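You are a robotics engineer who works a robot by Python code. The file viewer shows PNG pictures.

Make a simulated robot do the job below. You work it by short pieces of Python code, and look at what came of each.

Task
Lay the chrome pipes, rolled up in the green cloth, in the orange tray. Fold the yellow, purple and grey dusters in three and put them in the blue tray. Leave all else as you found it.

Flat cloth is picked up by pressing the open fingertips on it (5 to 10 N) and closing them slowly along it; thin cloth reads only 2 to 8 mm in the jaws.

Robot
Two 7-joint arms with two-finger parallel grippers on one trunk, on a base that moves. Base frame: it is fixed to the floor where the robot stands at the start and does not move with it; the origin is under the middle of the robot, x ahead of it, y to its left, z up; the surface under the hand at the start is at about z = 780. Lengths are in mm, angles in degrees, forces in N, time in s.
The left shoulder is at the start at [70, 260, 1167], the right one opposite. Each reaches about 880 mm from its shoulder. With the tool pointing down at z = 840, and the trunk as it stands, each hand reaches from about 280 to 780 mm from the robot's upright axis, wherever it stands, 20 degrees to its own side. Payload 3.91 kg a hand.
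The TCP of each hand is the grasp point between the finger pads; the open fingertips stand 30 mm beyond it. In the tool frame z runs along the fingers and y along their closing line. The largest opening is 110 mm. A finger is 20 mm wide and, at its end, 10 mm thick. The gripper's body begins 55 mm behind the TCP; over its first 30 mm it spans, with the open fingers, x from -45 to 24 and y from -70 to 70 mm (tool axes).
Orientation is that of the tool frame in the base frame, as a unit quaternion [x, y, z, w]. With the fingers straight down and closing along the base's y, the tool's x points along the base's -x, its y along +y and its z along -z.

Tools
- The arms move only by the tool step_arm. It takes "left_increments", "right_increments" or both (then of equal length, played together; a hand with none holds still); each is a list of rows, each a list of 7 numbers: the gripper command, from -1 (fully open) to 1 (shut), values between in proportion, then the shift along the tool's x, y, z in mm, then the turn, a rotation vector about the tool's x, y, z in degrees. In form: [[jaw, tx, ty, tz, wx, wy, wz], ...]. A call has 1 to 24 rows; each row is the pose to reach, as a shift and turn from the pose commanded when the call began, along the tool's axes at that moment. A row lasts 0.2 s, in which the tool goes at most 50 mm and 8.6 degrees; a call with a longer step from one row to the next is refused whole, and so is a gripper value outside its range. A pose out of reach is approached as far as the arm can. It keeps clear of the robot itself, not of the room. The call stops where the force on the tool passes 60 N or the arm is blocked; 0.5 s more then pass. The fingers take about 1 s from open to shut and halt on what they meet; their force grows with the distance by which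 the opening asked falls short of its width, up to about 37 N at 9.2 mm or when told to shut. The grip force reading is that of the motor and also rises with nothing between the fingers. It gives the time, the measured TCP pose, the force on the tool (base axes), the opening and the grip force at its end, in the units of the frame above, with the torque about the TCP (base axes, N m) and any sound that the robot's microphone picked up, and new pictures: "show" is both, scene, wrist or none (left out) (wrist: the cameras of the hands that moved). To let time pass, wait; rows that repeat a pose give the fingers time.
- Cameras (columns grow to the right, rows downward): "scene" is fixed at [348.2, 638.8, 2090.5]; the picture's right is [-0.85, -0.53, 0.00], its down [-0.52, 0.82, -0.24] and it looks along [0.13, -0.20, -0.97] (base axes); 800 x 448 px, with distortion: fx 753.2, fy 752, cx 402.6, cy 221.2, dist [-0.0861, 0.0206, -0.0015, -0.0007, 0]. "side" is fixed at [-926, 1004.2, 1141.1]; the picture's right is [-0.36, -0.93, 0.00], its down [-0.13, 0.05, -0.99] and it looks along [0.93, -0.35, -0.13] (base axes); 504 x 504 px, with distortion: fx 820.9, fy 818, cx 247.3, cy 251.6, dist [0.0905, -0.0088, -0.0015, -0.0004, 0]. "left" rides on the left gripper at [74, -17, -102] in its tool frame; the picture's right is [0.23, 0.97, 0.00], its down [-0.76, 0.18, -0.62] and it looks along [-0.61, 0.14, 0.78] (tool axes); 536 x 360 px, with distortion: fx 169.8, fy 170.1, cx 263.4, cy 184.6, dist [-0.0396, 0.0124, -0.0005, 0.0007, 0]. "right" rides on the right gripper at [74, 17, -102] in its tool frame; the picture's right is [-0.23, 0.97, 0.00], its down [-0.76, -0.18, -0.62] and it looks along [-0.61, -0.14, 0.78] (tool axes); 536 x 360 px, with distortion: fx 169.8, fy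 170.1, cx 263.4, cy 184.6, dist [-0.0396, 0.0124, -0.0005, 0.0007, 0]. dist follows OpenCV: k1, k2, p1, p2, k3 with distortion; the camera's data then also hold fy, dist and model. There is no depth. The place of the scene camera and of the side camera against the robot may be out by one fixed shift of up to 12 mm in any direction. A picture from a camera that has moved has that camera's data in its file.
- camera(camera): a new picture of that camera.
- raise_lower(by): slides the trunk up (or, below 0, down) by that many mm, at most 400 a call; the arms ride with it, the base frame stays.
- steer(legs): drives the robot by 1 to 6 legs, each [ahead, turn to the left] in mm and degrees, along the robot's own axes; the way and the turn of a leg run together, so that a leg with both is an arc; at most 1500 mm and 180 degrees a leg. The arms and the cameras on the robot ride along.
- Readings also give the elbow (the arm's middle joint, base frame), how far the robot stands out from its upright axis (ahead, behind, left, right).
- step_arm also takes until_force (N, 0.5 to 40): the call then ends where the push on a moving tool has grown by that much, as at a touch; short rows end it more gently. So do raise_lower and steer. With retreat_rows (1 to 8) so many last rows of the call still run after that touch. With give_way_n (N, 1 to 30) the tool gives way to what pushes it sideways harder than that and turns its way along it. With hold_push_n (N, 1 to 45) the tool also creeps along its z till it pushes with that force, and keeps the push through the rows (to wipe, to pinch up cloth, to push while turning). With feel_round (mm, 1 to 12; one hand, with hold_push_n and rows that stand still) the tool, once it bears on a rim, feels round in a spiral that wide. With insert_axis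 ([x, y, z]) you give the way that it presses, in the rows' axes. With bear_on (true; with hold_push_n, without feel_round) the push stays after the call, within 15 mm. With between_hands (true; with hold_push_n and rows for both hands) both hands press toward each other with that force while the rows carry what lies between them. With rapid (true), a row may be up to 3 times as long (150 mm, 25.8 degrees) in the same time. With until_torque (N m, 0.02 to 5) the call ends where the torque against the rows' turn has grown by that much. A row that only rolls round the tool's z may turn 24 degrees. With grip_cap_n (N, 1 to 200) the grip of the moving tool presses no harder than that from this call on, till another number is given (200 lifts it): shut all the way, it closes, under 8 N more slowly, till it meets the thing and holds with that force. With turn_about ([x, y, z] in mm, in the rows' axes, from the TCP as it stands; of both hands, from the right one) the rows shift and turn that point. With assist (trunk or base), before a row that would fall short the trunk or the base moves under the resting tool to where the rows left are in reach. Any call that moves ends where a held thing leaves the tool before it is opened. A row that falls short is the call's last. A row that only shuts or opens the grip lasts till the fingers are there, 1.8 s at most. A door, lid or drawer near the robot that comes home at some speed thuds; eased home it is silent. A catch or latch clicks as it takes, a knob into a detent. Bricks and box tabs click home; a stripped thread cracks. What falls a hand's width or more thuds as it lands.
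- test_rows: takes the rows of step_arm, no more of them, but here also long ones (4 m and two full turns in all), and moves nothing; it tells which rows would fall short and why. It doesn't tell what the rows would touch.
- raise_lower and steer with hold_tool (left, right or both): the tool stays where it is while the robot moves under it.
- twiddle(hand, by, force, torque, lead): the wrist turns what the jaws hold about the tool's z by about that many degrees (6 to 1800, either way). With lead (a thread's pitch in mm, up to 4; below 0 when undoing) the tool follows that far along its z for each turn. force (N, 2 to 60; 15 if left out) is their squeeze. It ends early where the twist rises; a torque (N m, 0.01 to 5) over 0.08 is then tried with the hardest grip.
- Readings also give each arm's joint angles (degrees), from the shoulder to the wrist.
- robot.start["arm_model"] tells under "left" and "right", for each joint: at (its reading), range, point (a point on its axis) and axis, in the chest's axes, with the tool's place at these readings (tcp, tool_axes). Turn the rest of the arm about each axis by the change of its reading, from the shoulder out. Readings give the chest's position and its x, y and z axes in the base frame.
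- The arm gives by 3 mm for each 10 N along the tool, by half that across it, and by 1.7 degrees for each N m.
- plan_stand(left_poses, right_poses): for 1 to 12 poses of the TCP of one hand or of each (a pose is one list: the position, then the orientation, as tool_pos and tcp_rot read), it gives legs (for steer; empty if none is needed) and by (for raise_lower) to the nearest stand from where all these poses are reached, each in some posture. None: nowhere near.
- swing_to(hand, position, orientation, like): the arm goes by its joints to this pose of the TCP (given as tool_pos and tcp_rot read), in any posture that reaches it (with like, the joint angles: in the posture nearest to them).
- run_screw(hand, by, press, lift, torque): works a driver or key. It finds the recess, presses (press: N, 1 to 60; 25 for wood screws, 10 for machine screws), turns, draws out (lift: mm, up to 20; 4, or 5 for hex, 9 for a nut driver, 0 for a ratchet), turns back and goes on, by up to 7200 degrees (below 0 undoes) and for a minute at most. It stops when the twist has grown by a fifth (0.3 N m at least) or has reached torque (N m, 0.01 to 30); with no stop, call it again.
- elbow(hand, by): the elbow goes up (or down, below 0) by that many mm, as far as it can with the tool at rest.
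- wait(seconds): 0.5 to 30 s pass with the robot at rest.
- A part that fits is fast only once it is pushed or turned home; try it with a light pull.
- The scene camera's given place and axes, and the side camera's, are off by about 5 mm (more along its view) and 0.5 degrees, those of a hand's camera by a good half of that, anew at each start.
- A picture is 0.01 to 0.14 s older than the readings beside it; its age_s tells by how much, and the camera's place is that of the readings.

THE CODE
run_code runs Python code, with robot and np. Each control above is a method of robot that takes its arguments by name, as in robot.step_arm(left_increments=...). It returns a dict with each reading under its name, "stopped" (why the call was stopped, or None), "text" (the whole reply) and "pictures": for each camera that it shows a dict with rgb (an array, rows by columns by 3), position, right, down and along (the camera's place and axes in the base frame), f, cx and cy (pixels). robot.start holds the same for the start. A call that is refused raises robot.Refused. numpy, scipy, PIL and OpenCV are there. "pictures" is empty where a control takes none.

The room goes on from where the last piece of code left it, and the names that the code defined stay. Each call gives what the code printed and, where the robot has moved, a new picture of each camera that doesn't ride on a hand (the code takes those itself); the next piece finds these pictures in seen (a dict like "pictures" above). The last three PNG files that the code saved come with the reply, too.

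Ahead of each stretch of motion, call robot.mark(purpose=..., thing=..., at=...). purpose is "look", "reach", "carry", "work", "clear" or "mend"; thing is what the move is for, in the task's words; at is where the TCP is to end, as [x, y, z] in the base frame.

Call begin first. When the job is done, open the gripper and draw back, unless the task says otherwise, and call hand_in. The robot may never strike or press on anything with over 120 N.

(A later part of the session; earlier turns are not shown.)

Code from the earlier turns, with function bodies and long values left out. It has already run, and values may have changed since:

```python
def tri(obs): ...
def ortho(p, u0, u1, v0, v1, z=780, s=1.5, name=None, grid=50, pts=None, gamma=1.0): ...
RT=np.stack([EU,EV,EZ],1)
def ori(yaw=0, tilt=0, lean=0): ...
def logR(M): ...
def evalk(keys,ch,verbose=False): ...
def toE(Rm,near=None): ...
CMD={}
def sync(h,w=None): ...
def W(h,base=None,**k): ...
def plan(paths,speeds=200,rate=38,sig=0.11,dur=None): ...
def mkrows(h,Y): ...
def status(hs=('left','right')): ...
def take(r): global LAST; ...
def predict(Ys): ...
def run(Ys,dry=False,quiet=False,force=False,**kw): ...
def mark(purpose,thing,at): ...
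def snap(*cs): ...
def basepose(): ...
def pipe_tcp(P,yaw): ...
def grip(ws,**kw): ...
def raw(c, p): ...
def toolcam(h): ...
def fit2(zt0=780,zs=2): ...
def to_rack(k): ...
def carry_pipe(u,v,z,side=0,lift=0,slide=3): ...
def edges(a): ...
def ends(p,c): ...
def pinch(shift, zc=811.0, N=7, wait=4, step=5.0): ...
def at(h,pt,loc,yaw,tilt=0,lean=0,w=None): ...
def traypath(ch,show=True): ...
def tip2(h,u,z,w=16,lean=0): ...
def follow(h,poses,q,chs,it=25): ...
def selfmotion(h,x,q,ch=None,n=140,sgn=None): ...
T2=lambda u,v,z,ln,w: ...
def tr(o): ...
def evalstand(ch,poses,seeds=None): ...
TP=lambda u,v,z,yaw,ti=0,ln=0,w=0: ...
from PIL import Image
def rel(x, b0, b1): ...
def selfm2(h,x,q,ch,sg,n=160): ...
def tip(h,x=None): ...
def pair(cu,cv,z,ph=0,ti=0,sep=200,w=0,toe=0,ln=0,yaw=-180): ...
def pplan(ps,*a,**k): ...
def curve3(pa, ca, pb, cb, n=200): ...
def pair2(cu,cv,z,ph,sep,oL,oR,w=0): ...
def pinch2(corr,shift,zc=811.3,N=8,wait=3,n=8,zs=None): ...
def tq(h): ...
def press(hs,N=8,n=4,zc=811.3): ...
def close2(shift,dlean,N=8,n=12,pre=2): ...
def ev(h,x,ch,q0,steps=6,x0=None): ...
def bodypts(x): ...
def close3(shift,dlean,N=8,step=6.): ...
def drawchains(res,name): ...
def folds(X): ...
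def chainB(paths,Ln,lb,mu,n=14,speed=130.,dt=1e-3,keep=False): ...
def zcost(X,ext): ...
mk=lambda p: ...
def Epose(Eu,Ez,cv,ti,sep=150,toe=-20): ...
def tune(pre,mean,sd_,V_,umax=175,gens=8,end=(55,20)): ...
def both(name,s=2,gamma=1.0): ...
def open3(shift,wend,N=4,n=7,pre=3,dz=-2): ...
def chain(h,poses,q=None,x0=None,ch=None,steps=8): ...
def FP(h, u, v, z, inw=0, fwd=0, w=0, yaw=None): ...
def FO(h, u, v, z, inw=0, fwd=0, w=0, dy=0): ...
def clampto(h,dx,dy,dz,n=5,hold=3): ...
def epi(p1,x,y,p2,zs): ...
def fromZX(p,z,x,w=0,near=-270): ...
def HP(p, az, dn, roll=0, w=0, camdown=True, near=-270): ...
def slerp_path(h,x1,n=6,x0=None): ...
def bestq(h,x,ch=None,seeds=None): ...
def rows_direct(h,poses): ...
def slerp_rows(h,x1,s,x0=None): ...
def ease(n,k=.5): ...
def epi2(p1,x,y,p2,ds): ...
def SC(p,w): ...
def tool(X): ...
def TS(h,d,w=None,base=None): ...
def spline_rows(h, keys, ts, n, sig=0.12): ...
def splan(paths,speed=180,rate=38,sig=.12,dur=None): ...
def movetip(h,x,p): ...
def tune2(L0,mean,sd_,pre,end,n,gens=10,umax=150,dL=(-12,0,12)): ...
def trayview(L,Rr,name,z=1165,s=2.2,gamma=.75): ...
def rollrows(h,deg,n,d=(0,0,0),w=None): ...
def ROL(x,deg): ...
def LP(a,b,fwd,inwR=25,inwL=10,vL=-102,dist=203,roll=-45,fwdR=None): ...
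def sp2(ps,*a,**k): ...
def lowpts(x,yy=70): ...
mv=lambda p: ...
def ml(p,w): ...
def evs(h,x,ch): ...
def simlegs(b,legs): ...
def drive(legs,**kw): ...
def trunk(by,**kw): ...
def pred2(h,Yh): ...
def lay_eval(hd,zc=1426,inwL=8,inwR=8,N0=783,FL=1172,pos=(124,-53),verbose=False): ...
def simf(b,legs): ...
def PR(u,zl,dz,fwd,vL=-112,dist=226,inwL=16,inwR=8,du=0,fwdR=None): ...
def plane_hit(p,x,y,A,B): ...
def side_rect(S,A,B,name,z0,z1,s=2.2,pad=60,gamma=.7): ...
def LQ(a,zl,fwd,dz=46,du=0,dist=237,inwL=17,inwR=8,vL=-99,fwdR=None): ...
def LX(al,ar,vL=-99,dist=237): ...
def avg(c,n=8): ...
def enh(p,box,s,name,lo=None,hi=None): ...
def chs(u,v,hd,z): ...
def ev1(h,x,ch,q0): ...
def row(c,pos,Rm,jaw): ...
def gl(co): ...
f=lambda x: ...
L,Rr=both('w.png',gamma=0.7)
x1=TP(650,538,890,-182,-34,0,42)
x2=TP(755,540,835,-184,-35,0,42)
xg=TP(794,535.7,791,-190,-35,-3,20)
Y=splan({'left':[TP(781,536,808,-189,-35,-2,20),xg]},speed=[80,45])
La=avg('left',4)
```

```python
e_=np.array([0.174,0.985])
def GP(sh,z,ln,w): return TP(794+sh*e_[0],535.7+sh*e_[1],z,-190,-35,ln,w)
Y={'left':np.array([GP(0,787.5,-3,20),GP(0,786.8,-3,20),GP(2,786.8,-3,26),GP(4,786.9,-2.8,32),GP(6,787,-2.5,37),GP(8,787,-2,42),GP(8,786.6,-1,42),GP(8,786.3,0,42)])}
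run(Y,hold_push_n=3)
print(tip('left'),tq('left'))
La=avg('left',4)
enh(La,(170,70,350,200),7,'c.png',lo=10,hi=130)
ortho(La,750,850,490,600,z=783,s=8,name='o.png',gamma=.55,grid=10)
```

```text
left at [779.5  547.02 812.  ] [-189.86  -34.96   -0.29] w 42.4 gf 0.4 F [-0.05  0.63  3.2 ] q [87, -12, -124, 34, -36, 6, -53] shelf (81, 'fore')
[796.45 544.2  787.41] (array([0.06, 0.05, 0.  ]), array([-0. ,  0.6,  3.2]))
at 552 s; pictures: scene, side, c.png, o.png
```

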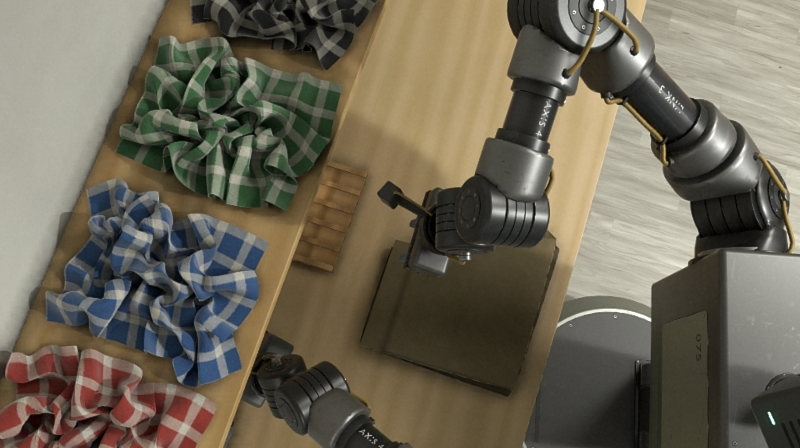

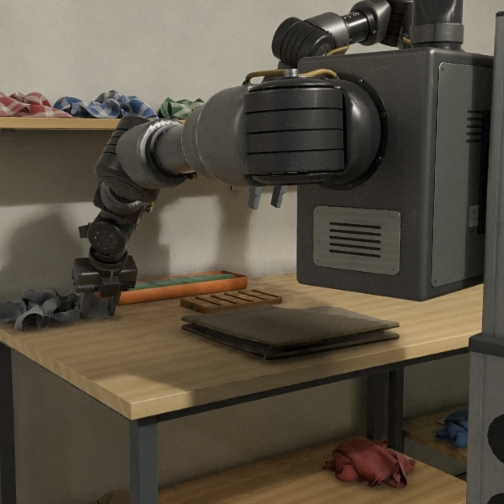

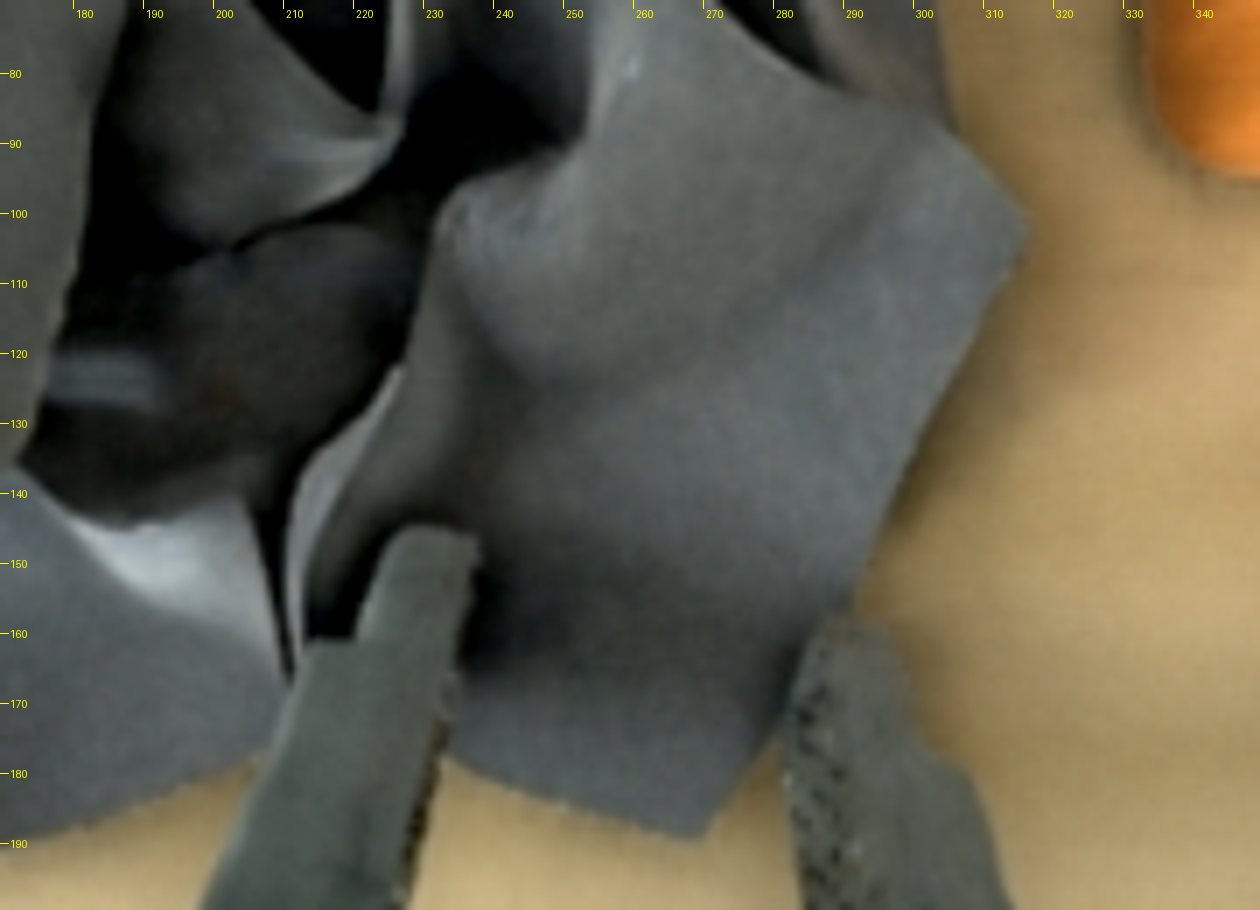

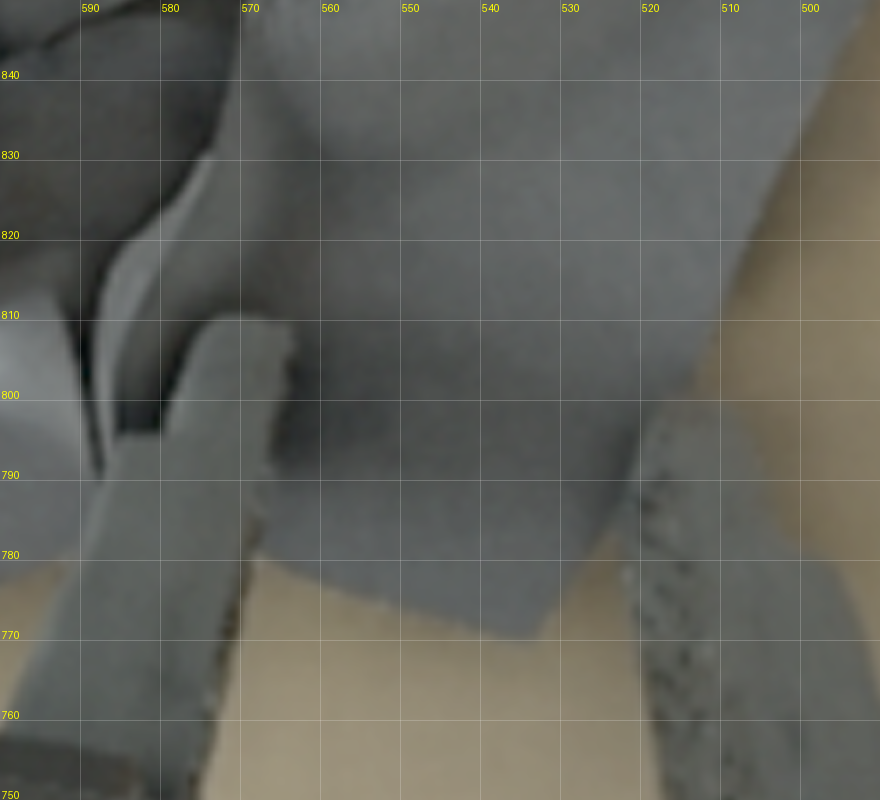

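```python
xg=TP(805.5,547,789,-202,-35,0,38)
chain('left',[xg])
Y=splan({'left':[W('left',dz=4,w=38),W('left',xg,dz=2.5),xg]},speed=[30,40,25],sig=.08)
run(Y)
print(tip('left'),tq('left'))
La=avg('left',4)
enh(La,(170,70,350,200),7,'c.png',lo=10,hi=130)
ortho(La,750,850,490,600,z=783,s=8,name='o.png',gamma=.55,grid=10)
```

```text
left [806. 547. 789.] [-202.  -35.    0.] m 10 10 q [84, -13, -126, 23, -32, 19, -67] elb [ 411.  640. 1081.] shelf (80, 'j5')
left at [789.38 554.05 812.3 ] [-202.26  -34.92    0.14] w 38.2 gf 0.1 F [-0.29  0.07  2.5 ] q [85, -12, -129, 25, -30, 20, -64] shelf (82, 'fore')
[805.5 547.  789. ] (array([0.04, 0.01, 0.  ]), array([-0.3,  0.1,  2.5]))
at 553 s; pictures: scene, side, c.png, o.png
```

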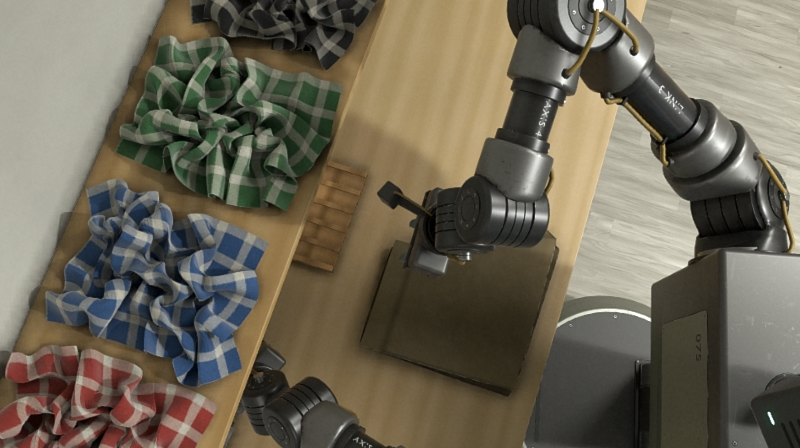

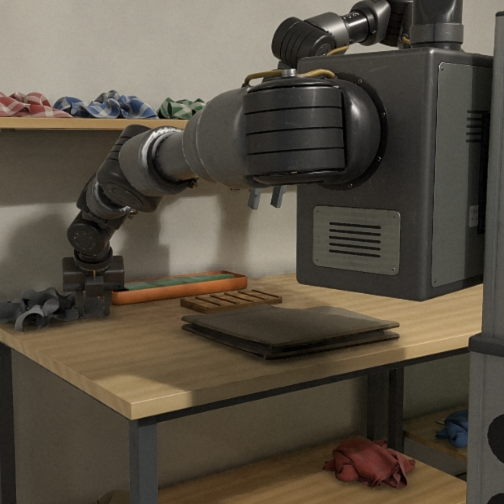

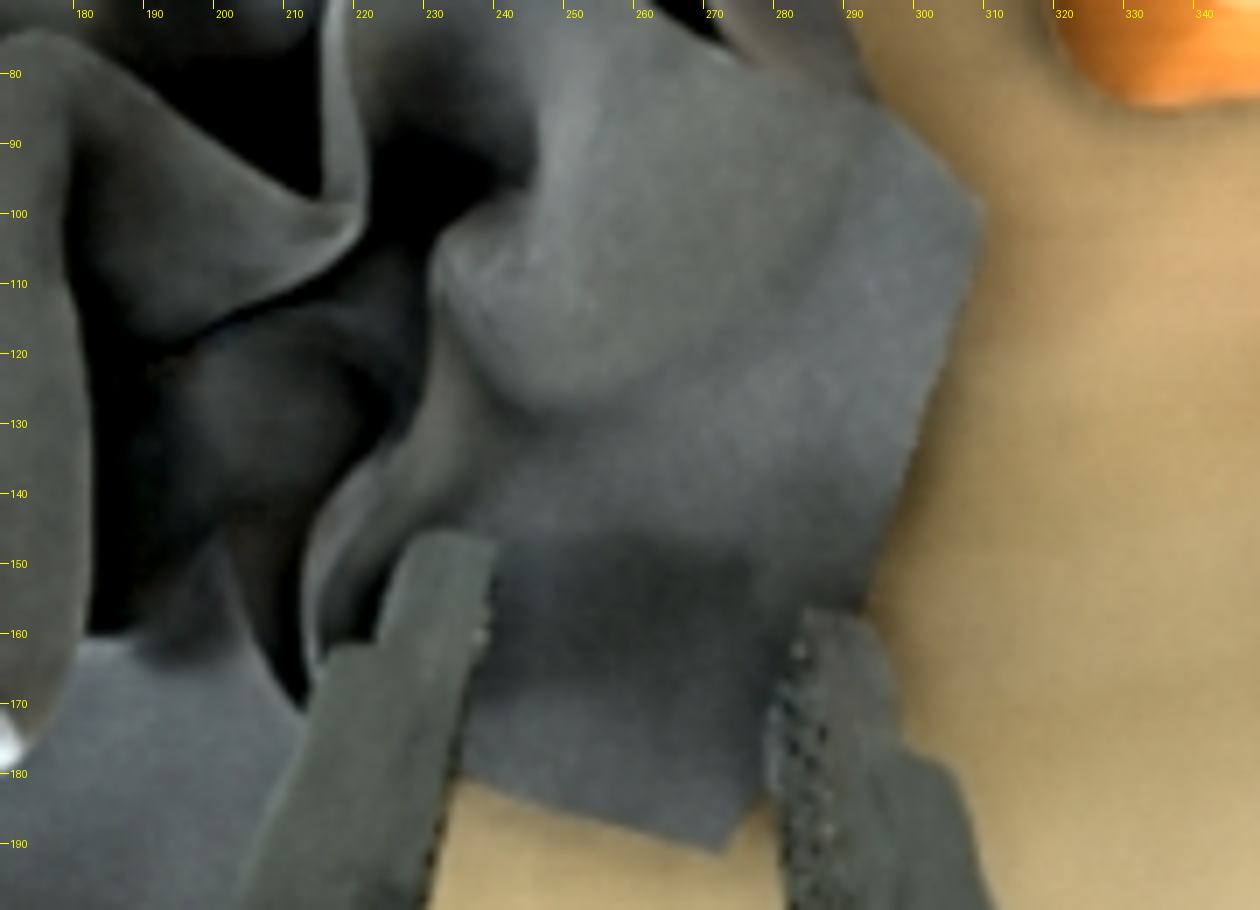

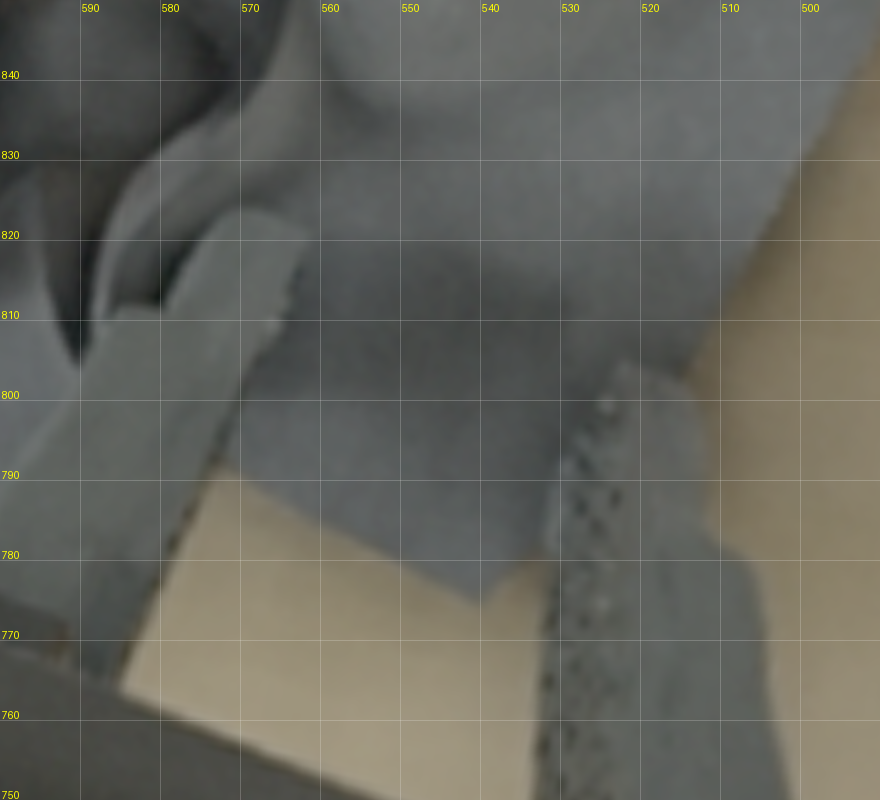

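```python
c=CMD['left'].copy()
Y={'left':np.array([W('left',c,dz=-2.2,du=0.01*i) for i in range(4)])}
run(Y,hold_push_n=7)
t_,F_=tq('left');dt=t_-np.array([-0.02,0.06,0]);dF=F_-np.array([.3,.1,0])
R_=ori(*CMD['left'][3:6]);rc=R_@np.array([-.010,0,.030]);res_=dt-np.cross(rc,dF)
print(tip('left'),t_,F_,'offset along tool y (mm)',1000*np.cross(R_[:,1],dF)@res_/np.linalg.norm(np.cross(R_[:,1],dF))**2)
La=avg('left',4)
ortho(La,750,850,490,600,z=783,s=8,name='o.png',gamma=.55,grid=10)
```

```text
left at [789.67 553.98 812.  ] [-202.18  -35.12   -0.09] w 38.2 gf 0.0 F [-1.63  0.09  7.5 ] q [85, -13, -130, 24, -30, 20, -63] shelf (83, 'fore')
[805.66 547.5  787.46] [ 0.11 -0.02  0.02] [-1.6  0.1  7.5] offset along tool y (mm) -22.251595829646707
at 554 s; pictures: scene, side, o.png
```

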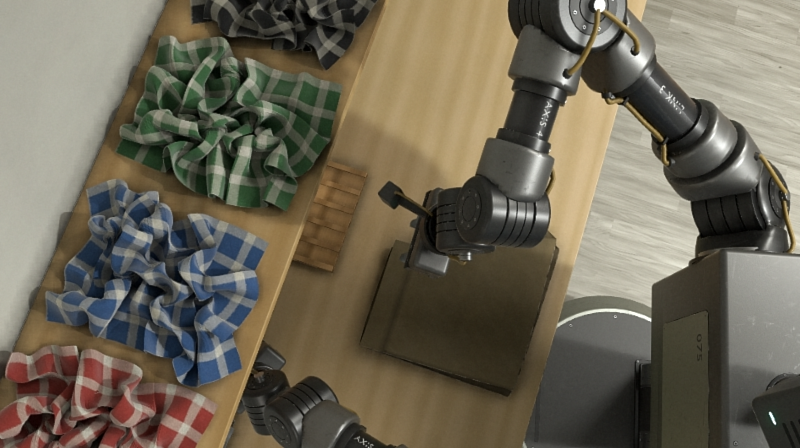

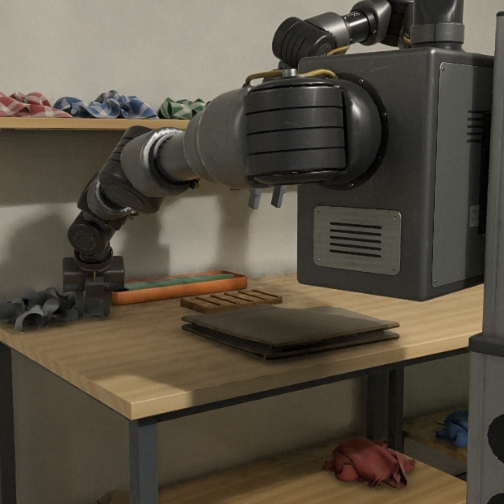

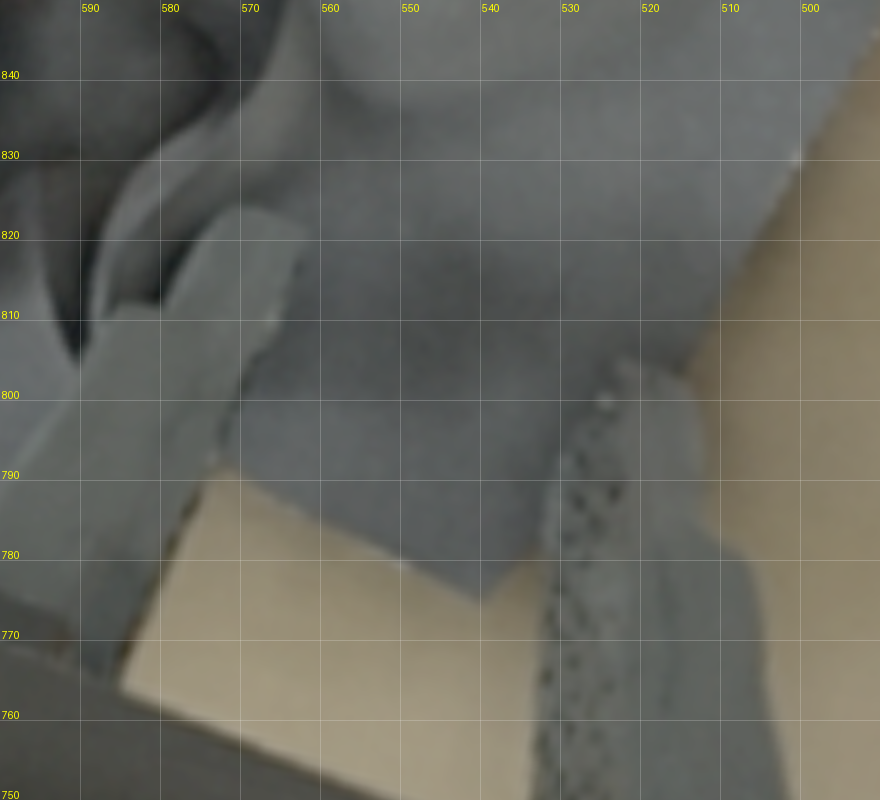

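```python
def bal(h,t0,F0):
    t_,F_=tq(h);dt=t_-np.array(t0);dF=F_-np.array(F0);R_=ori(*CMD[h][3:6]);rc=R_@np.array([-.010 if CMD[h][4]<-3 else 0,0,.030]);res_=dt-np.cross(rc,dF);k=np.cross(R_[:,1],dF)
    return round(1000*k@res_/(k@k),1)
p_=tip('left')
Y={'left':np.array([TP(p_[0]+.01*i,p_[1],p_[2]-2.2,-202.2,-35.1,ln,38) for i,ln in enumerate((-.8,-1.3,-1.3))])}
run(Y,hold_push_n=7)
print(tip('left'),tq('left'),bal('left',[-.02,.06,0],[.3,.1,0]))
```

```text
left at [789.65 553.47 811.8 ] [-202.01  -35.42   -1.02] w 38.2 gf 0.0 F [-0.24  0.68  8.7 ] q [85, -12, -129, 26, -30, 18, -64] shelf (84, 'j5')
[805.93 547.36 787.36] (array([-0.06,  0.01, -0.01]), array([-0.2,  0.7,  8.7])) 4.0
at 555 s; pictures: scene, side
```

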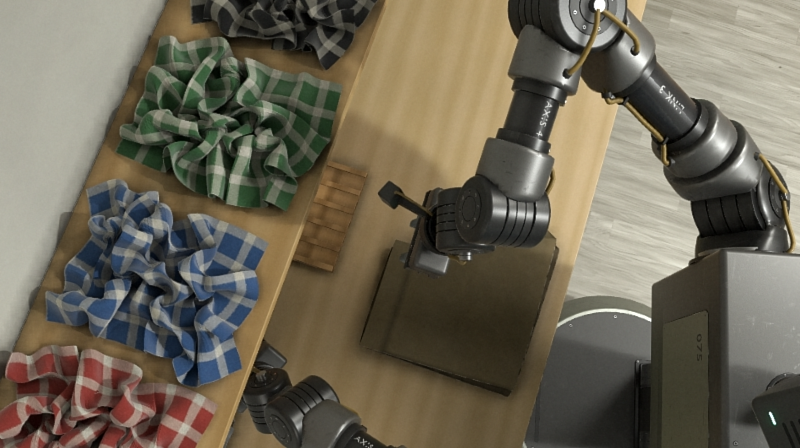

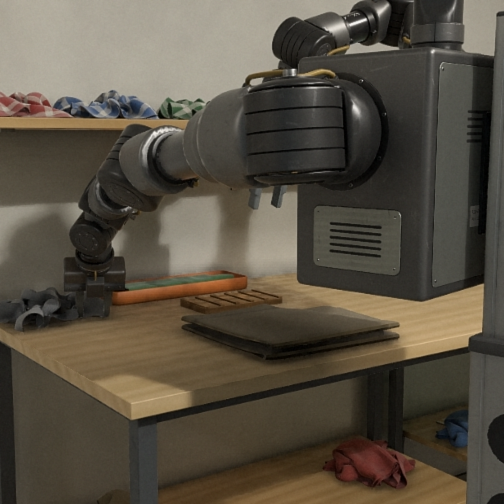

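```python
CMD['left'][:3]+=ori(*CMD['left'][3:6])[:,2]*0.25*7.5
r=close3({'left':(-6,-15)},{'left':0},N=7,step=5.)
La=avg('left',4)
enh(La,(170,70,350,200),7,'c.png',lo=10,hi=130)
```

```text
left at [783.37 538.95 811.8 ] [-202.01  -35.53   -1.03] w 2.1 gf 37.0 F [1.11 0.75 7.7 ] q [86, -12, -127, 31, -30, 14, -63] shelf (84, 'fore')
t 557.7 [(array([-0.05, -0.06,  0.  ]), array([1.1, 0.8, 7.7]))]
at 558 s; pictures: scene, side, c.png
```

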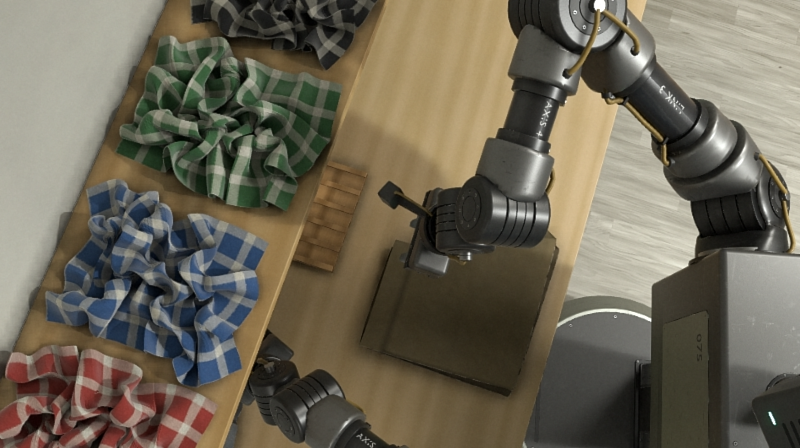

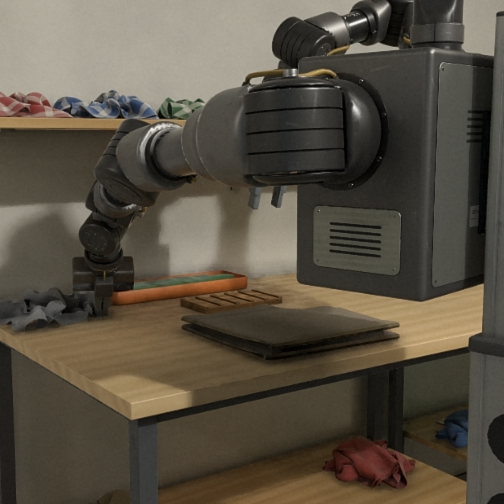

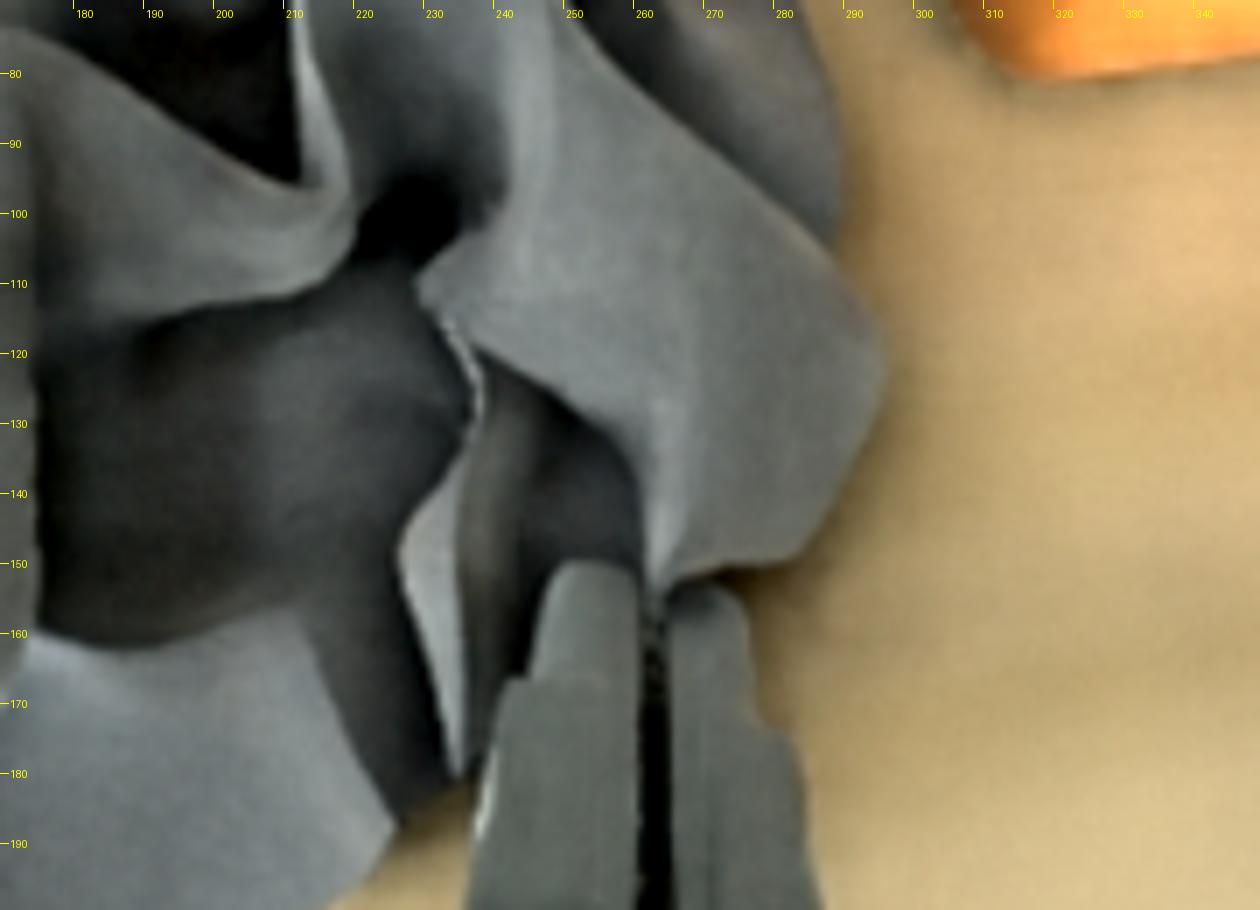

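```python
l1=W('left',dz=10,du=-8);l2=TP(680,535,803,-192,-33,0,0);l3=TP(505,535,803,-182,-28,0,0)
r1=W('right');r2=TP(600,335,950,-178,-20,0,42);r3=TP(672,425,885,-176,-22,0,44)
chain('left',[l1,l2,l3]);chain('right',[r2,r3])
Y=splan({'left':[l1,l2,l3],'right':[r1,r2,r3]},speed=[50,120,130])
run(Y,dry=True)
```

```text
left [793. 532. 796.] [-202.  -36.   -1.] m 11 15 q [84, -8, -108, 33, -41, 4, -78] elb [ 412.  664. 1087.] shelf (70, 'fore')
   left [680. 535. 803.] [-192.  -33.    0.] m 19 29 q [88, 6, -104, 78, -52, -22, -48] elb [ 401.  761. 1116.] shelf (119, 'j5')
   left [505. 535. 803.] [-182.  -28.    0.] m 23 23 q [102, 2, -120, 117, -61, -30, 6] elb [ 402.  733. 1199.] shelf (234, 'upper')
   right [600. 335. 950.] [-178.  -20.    0.] m 21 22 q [126, 20, -124, 117, -62, 2, 14] elb [ 480.  122. 1334.] shelf (110, 'wrist')
   right [672. 425. 885.] [-176.  -22.    0.] m 22 22 q [111, 9, -122, 91, -62, -2, 1] elb [ 514.  209. 1256.] shelf (65, 'j5')
 predict left 15 rows; shelf (80, 'j5') (75, 'fore') margin 12 end q [ 102.    2. -120.  117.  -61.  -30.    6.]
 predict right 15 rows; shelf (65, 'j5') (65, 'j5') margin 21 end q [ 111.    9. -122.   91.  -62.   -2.    1.]
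  every row is in reach
at 558 s; pictures: scene, side
```

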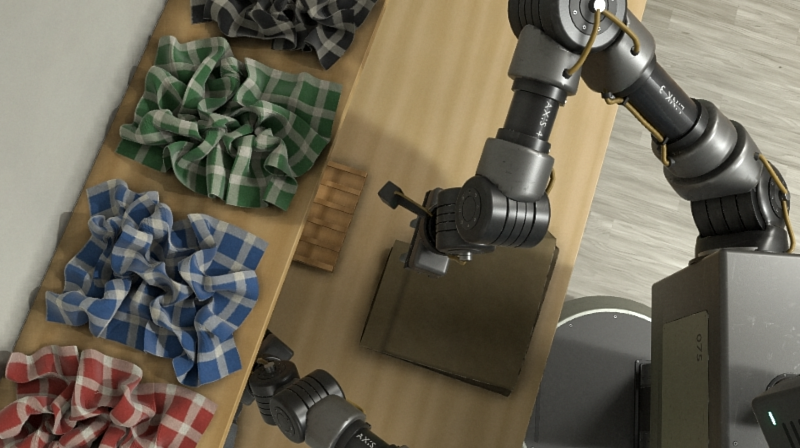

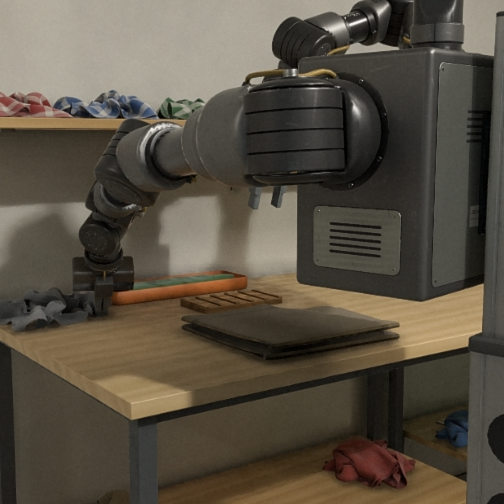

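```python
mark('work','grey duster',l3)
run(Y)
L,Rr=both('w.png',gamma=0.7)
Ra=avg('right',4)
ortho(Ra,620,900,420,720,z=783,s=3.5,name='o.png',gamma=.6,grid=20)
```

```text
left at [489.42 536.36 829.1 ] [-182.42  -27.8    -0.11] w 2.1 gf 36.9 F [ 0.41  0.   -0.2 ] q [99, 4, -116, 117, -66, -31, 5] shelf (232, 'upper')
right at [661.26 424.04 911.8 ] [-176.31  -21.95   -0.1 ] w 42.1 gf 0.0 F [0.17 0.68 0.5 ] q [111, 9, -121, 91, -62, -2, 2] shelf (64, 'j5')
at 561 s; pictures: scene, side, w.png, o.png
```

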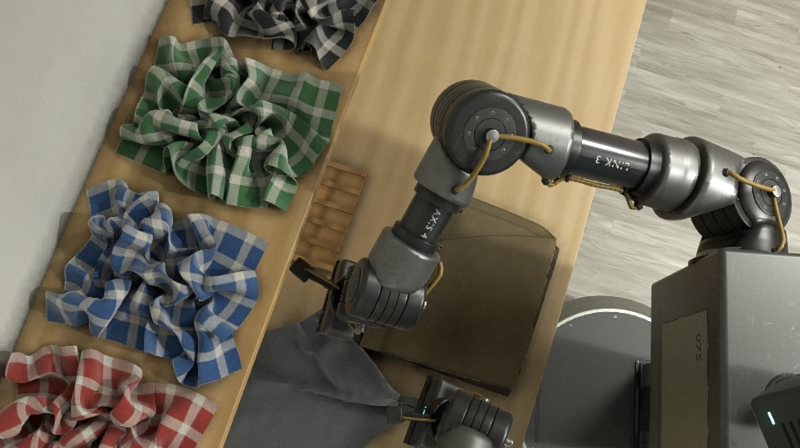

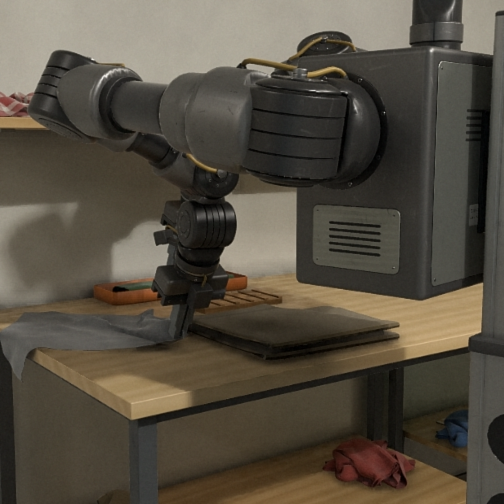

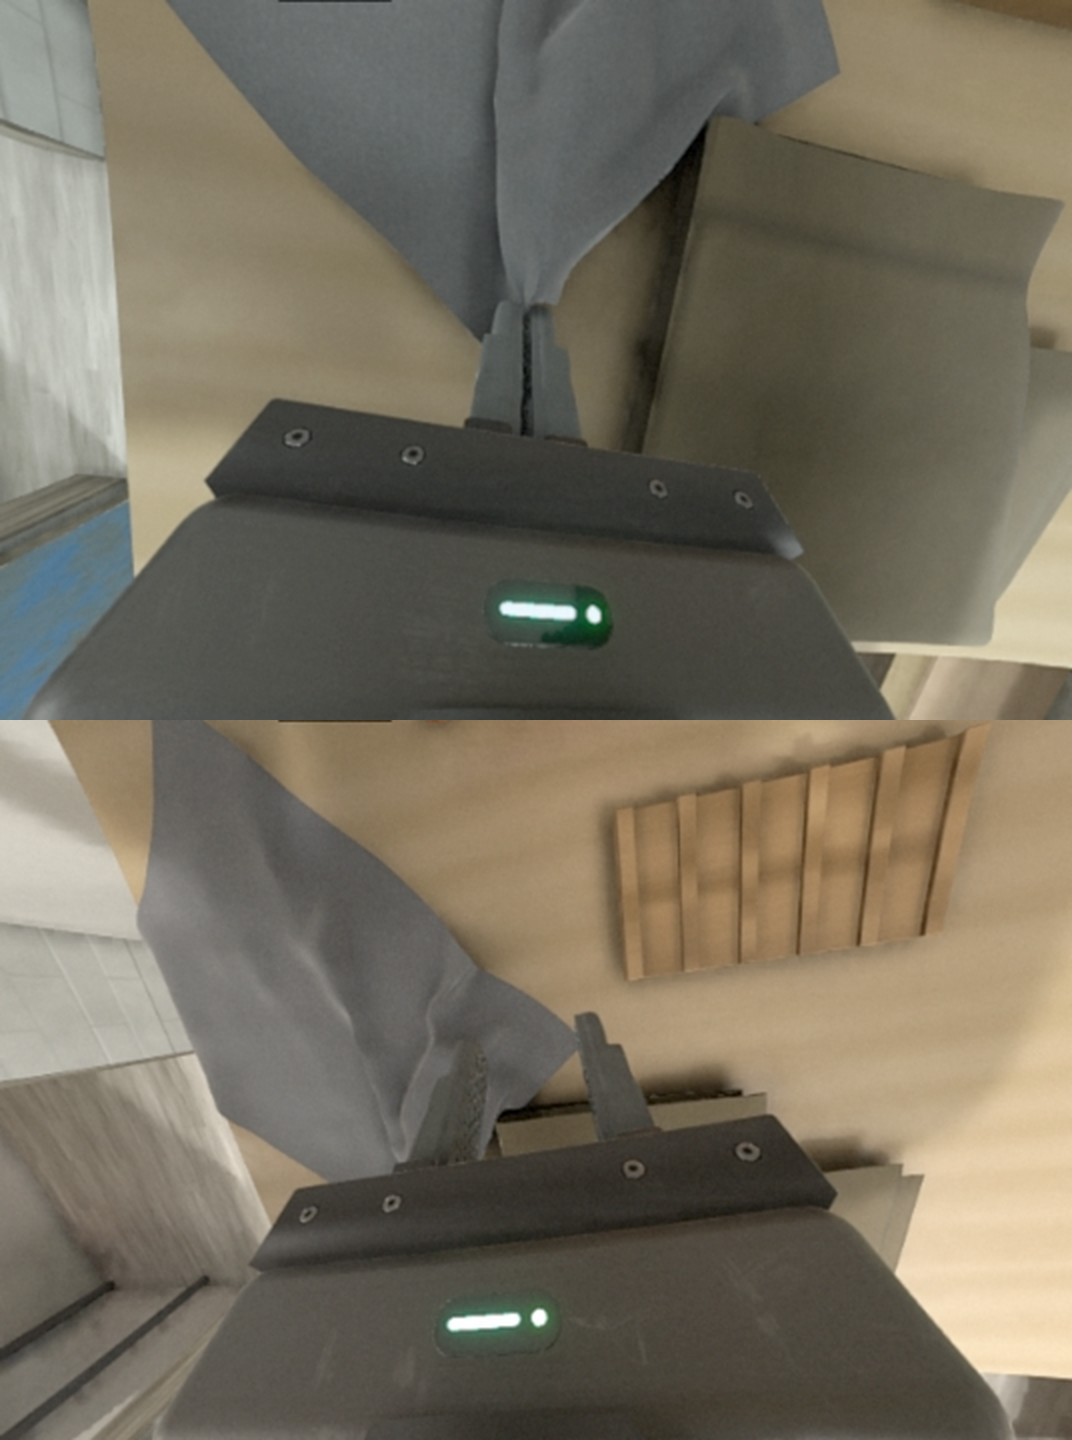

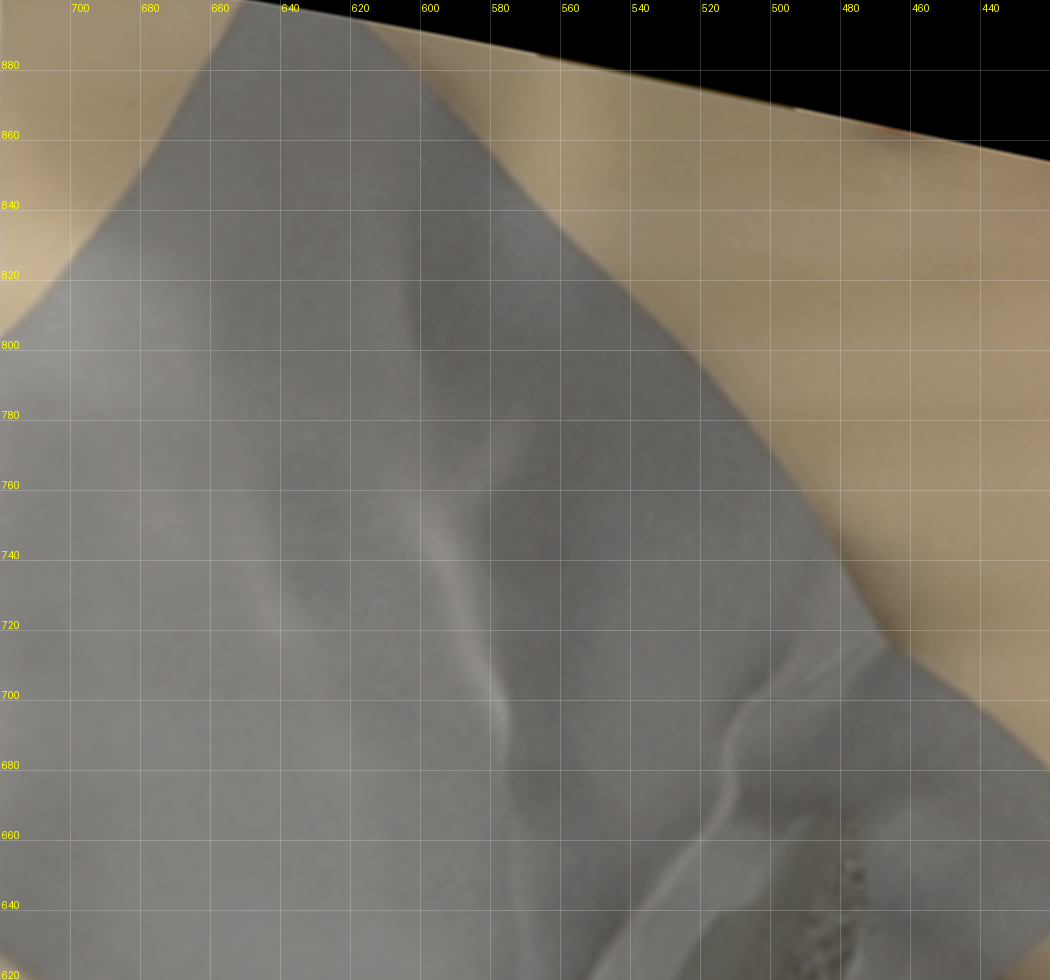

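```python
La=avg('left',4)
enh(La,(330,0,450,90),10,'c.png',lo=10,hi=140)
enh(Ra,(200,100,330,215),9,'c2.png',lo=10,hi=160)
ortho(La,580,740,360,520,z=782,s=5,name='o1.png',gamma=.6,grid=10);a=Image.open('o1.png').copy();ortho(Ra,580,740,360,520,z=782,s=5,name='o1.png',gamma=.6,grid=10);b=Image.open('o1.png').copy()
import os;os.remove('o1.png');im=Image.new('RGB',(a.width*2,a.height));im.paste(a,(0,0));im.paste(b,(a.width,0));im.save('o.png')
X,e=tri([(La,419,36),(Ra,289,163.5)]);print(RT.T@X,e)
```

```text
[648.06 399.88 785.62] [1.8, 1.8]
at 561 s; pictures: c.png, c2.png, o.png
```

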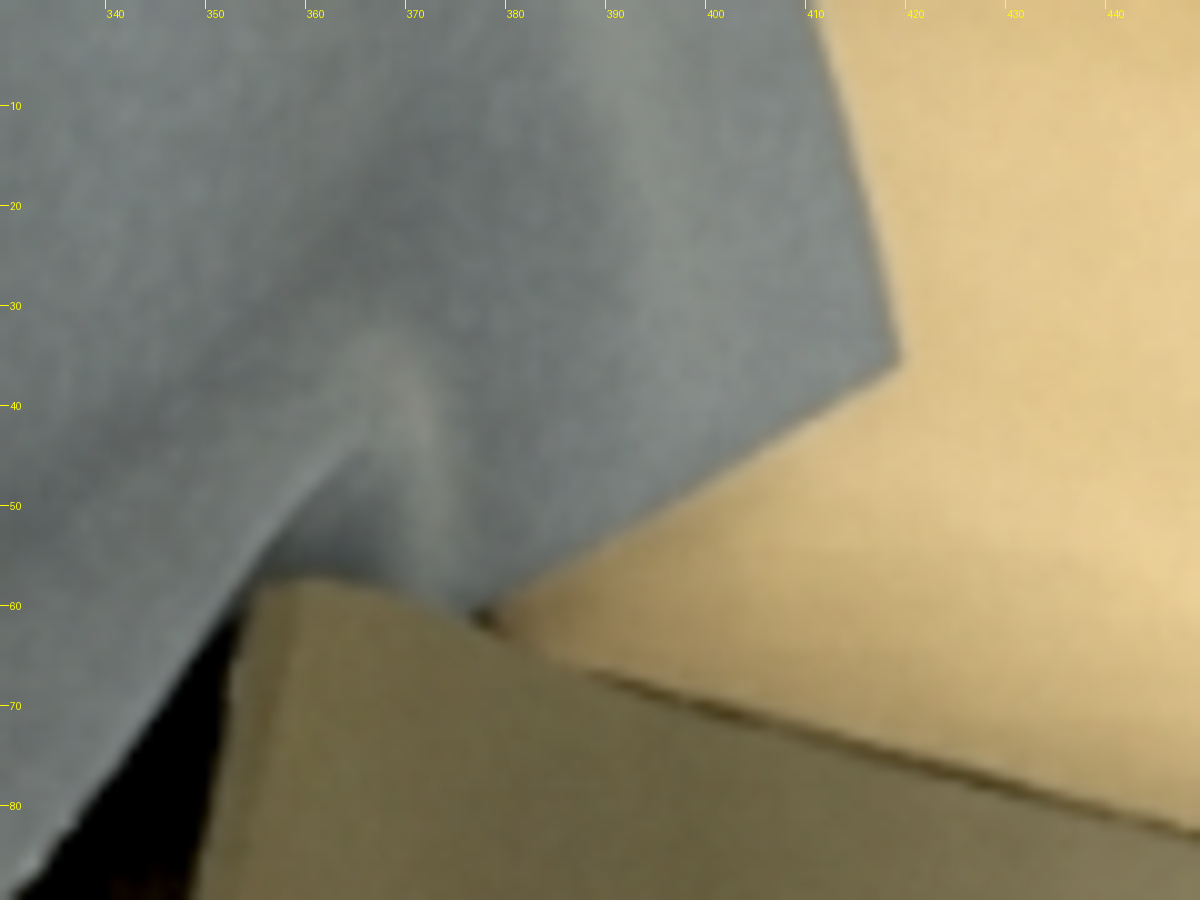

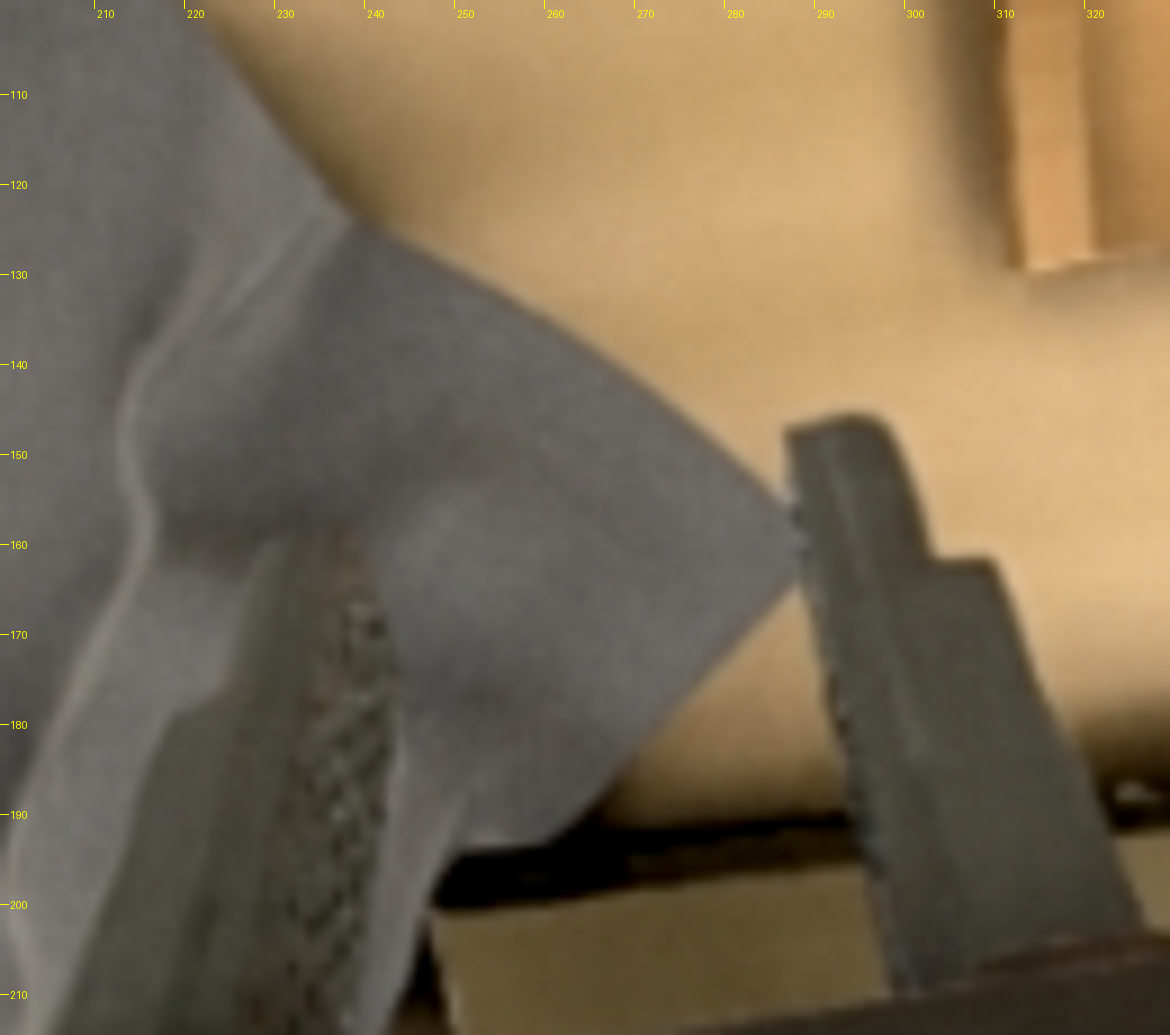

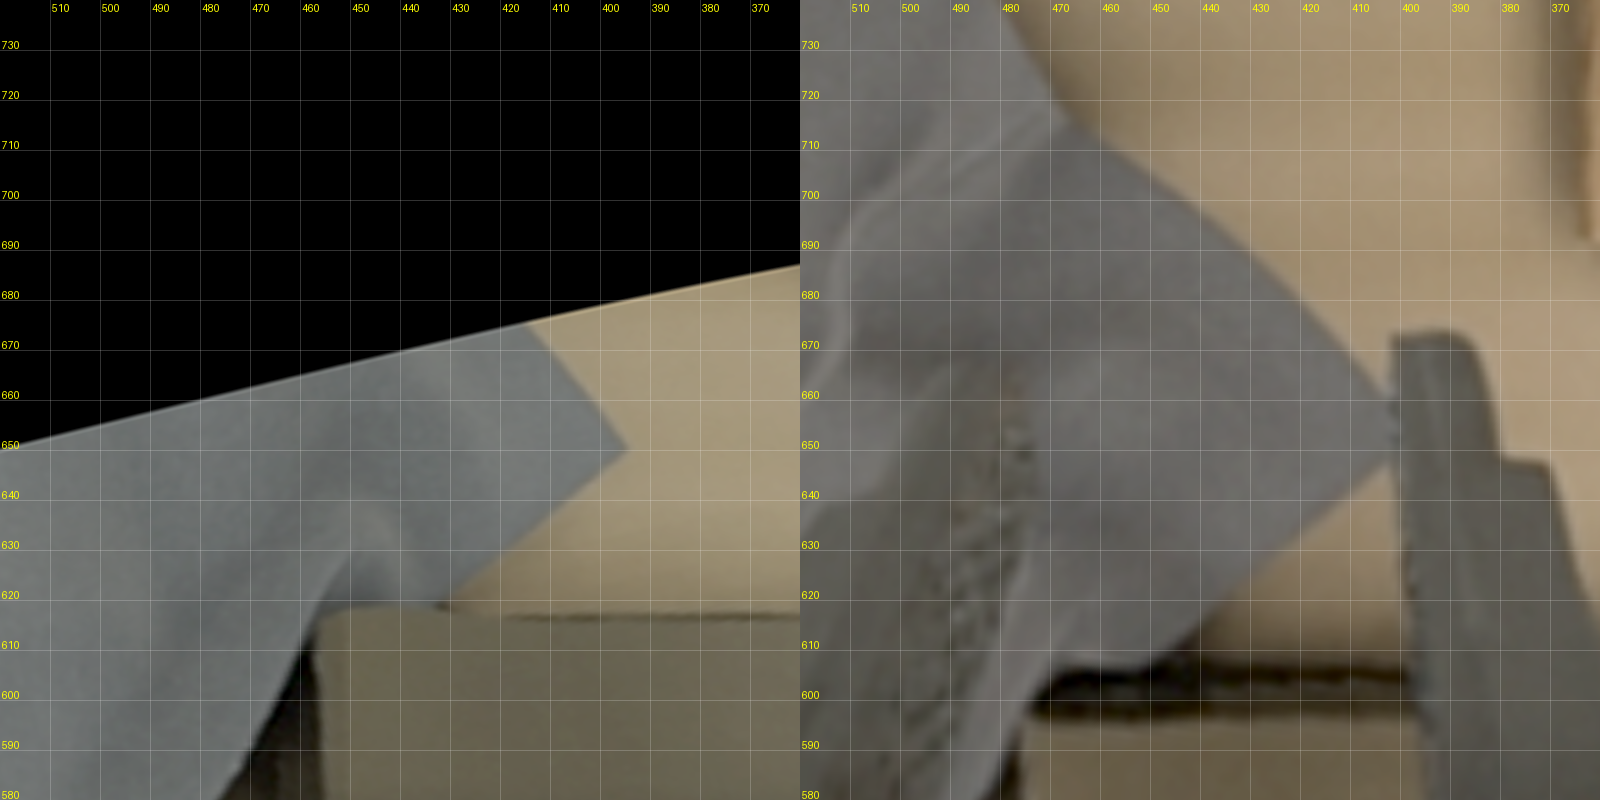

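```python
xg=TP(661,431,787,-230,-3,0,40)
x1=TP(663,430,825,-224,-6,0,40)
chain('right',[x1,xg])
Y=splan({'right':[x1,xg]},speed=[150,60])
run(Y,dry=True)
```

```text
right [663. 430. 825.] [-224.   -6.    0.] m 19 19 q [103, 1, -126, 68, -65, 20, 36] elb [ 518.  262. 1204.] shelf (32, 'j5')
   right [661. 431. 787.] [-230.   -3.    0.] m 19 20 q [98, 2, -124, 65, -64, 19, 39] elb [ 523.  258. 1171.] shelf (40, 'j5')
 predict right 12 rows; shelf (26, 'fore') (33, 'j5') margin 19 end q [  98.    2. -124.   65.  -64.   19.   39.]
  every row is in reach
at 561 s; pictures: scene, side
```

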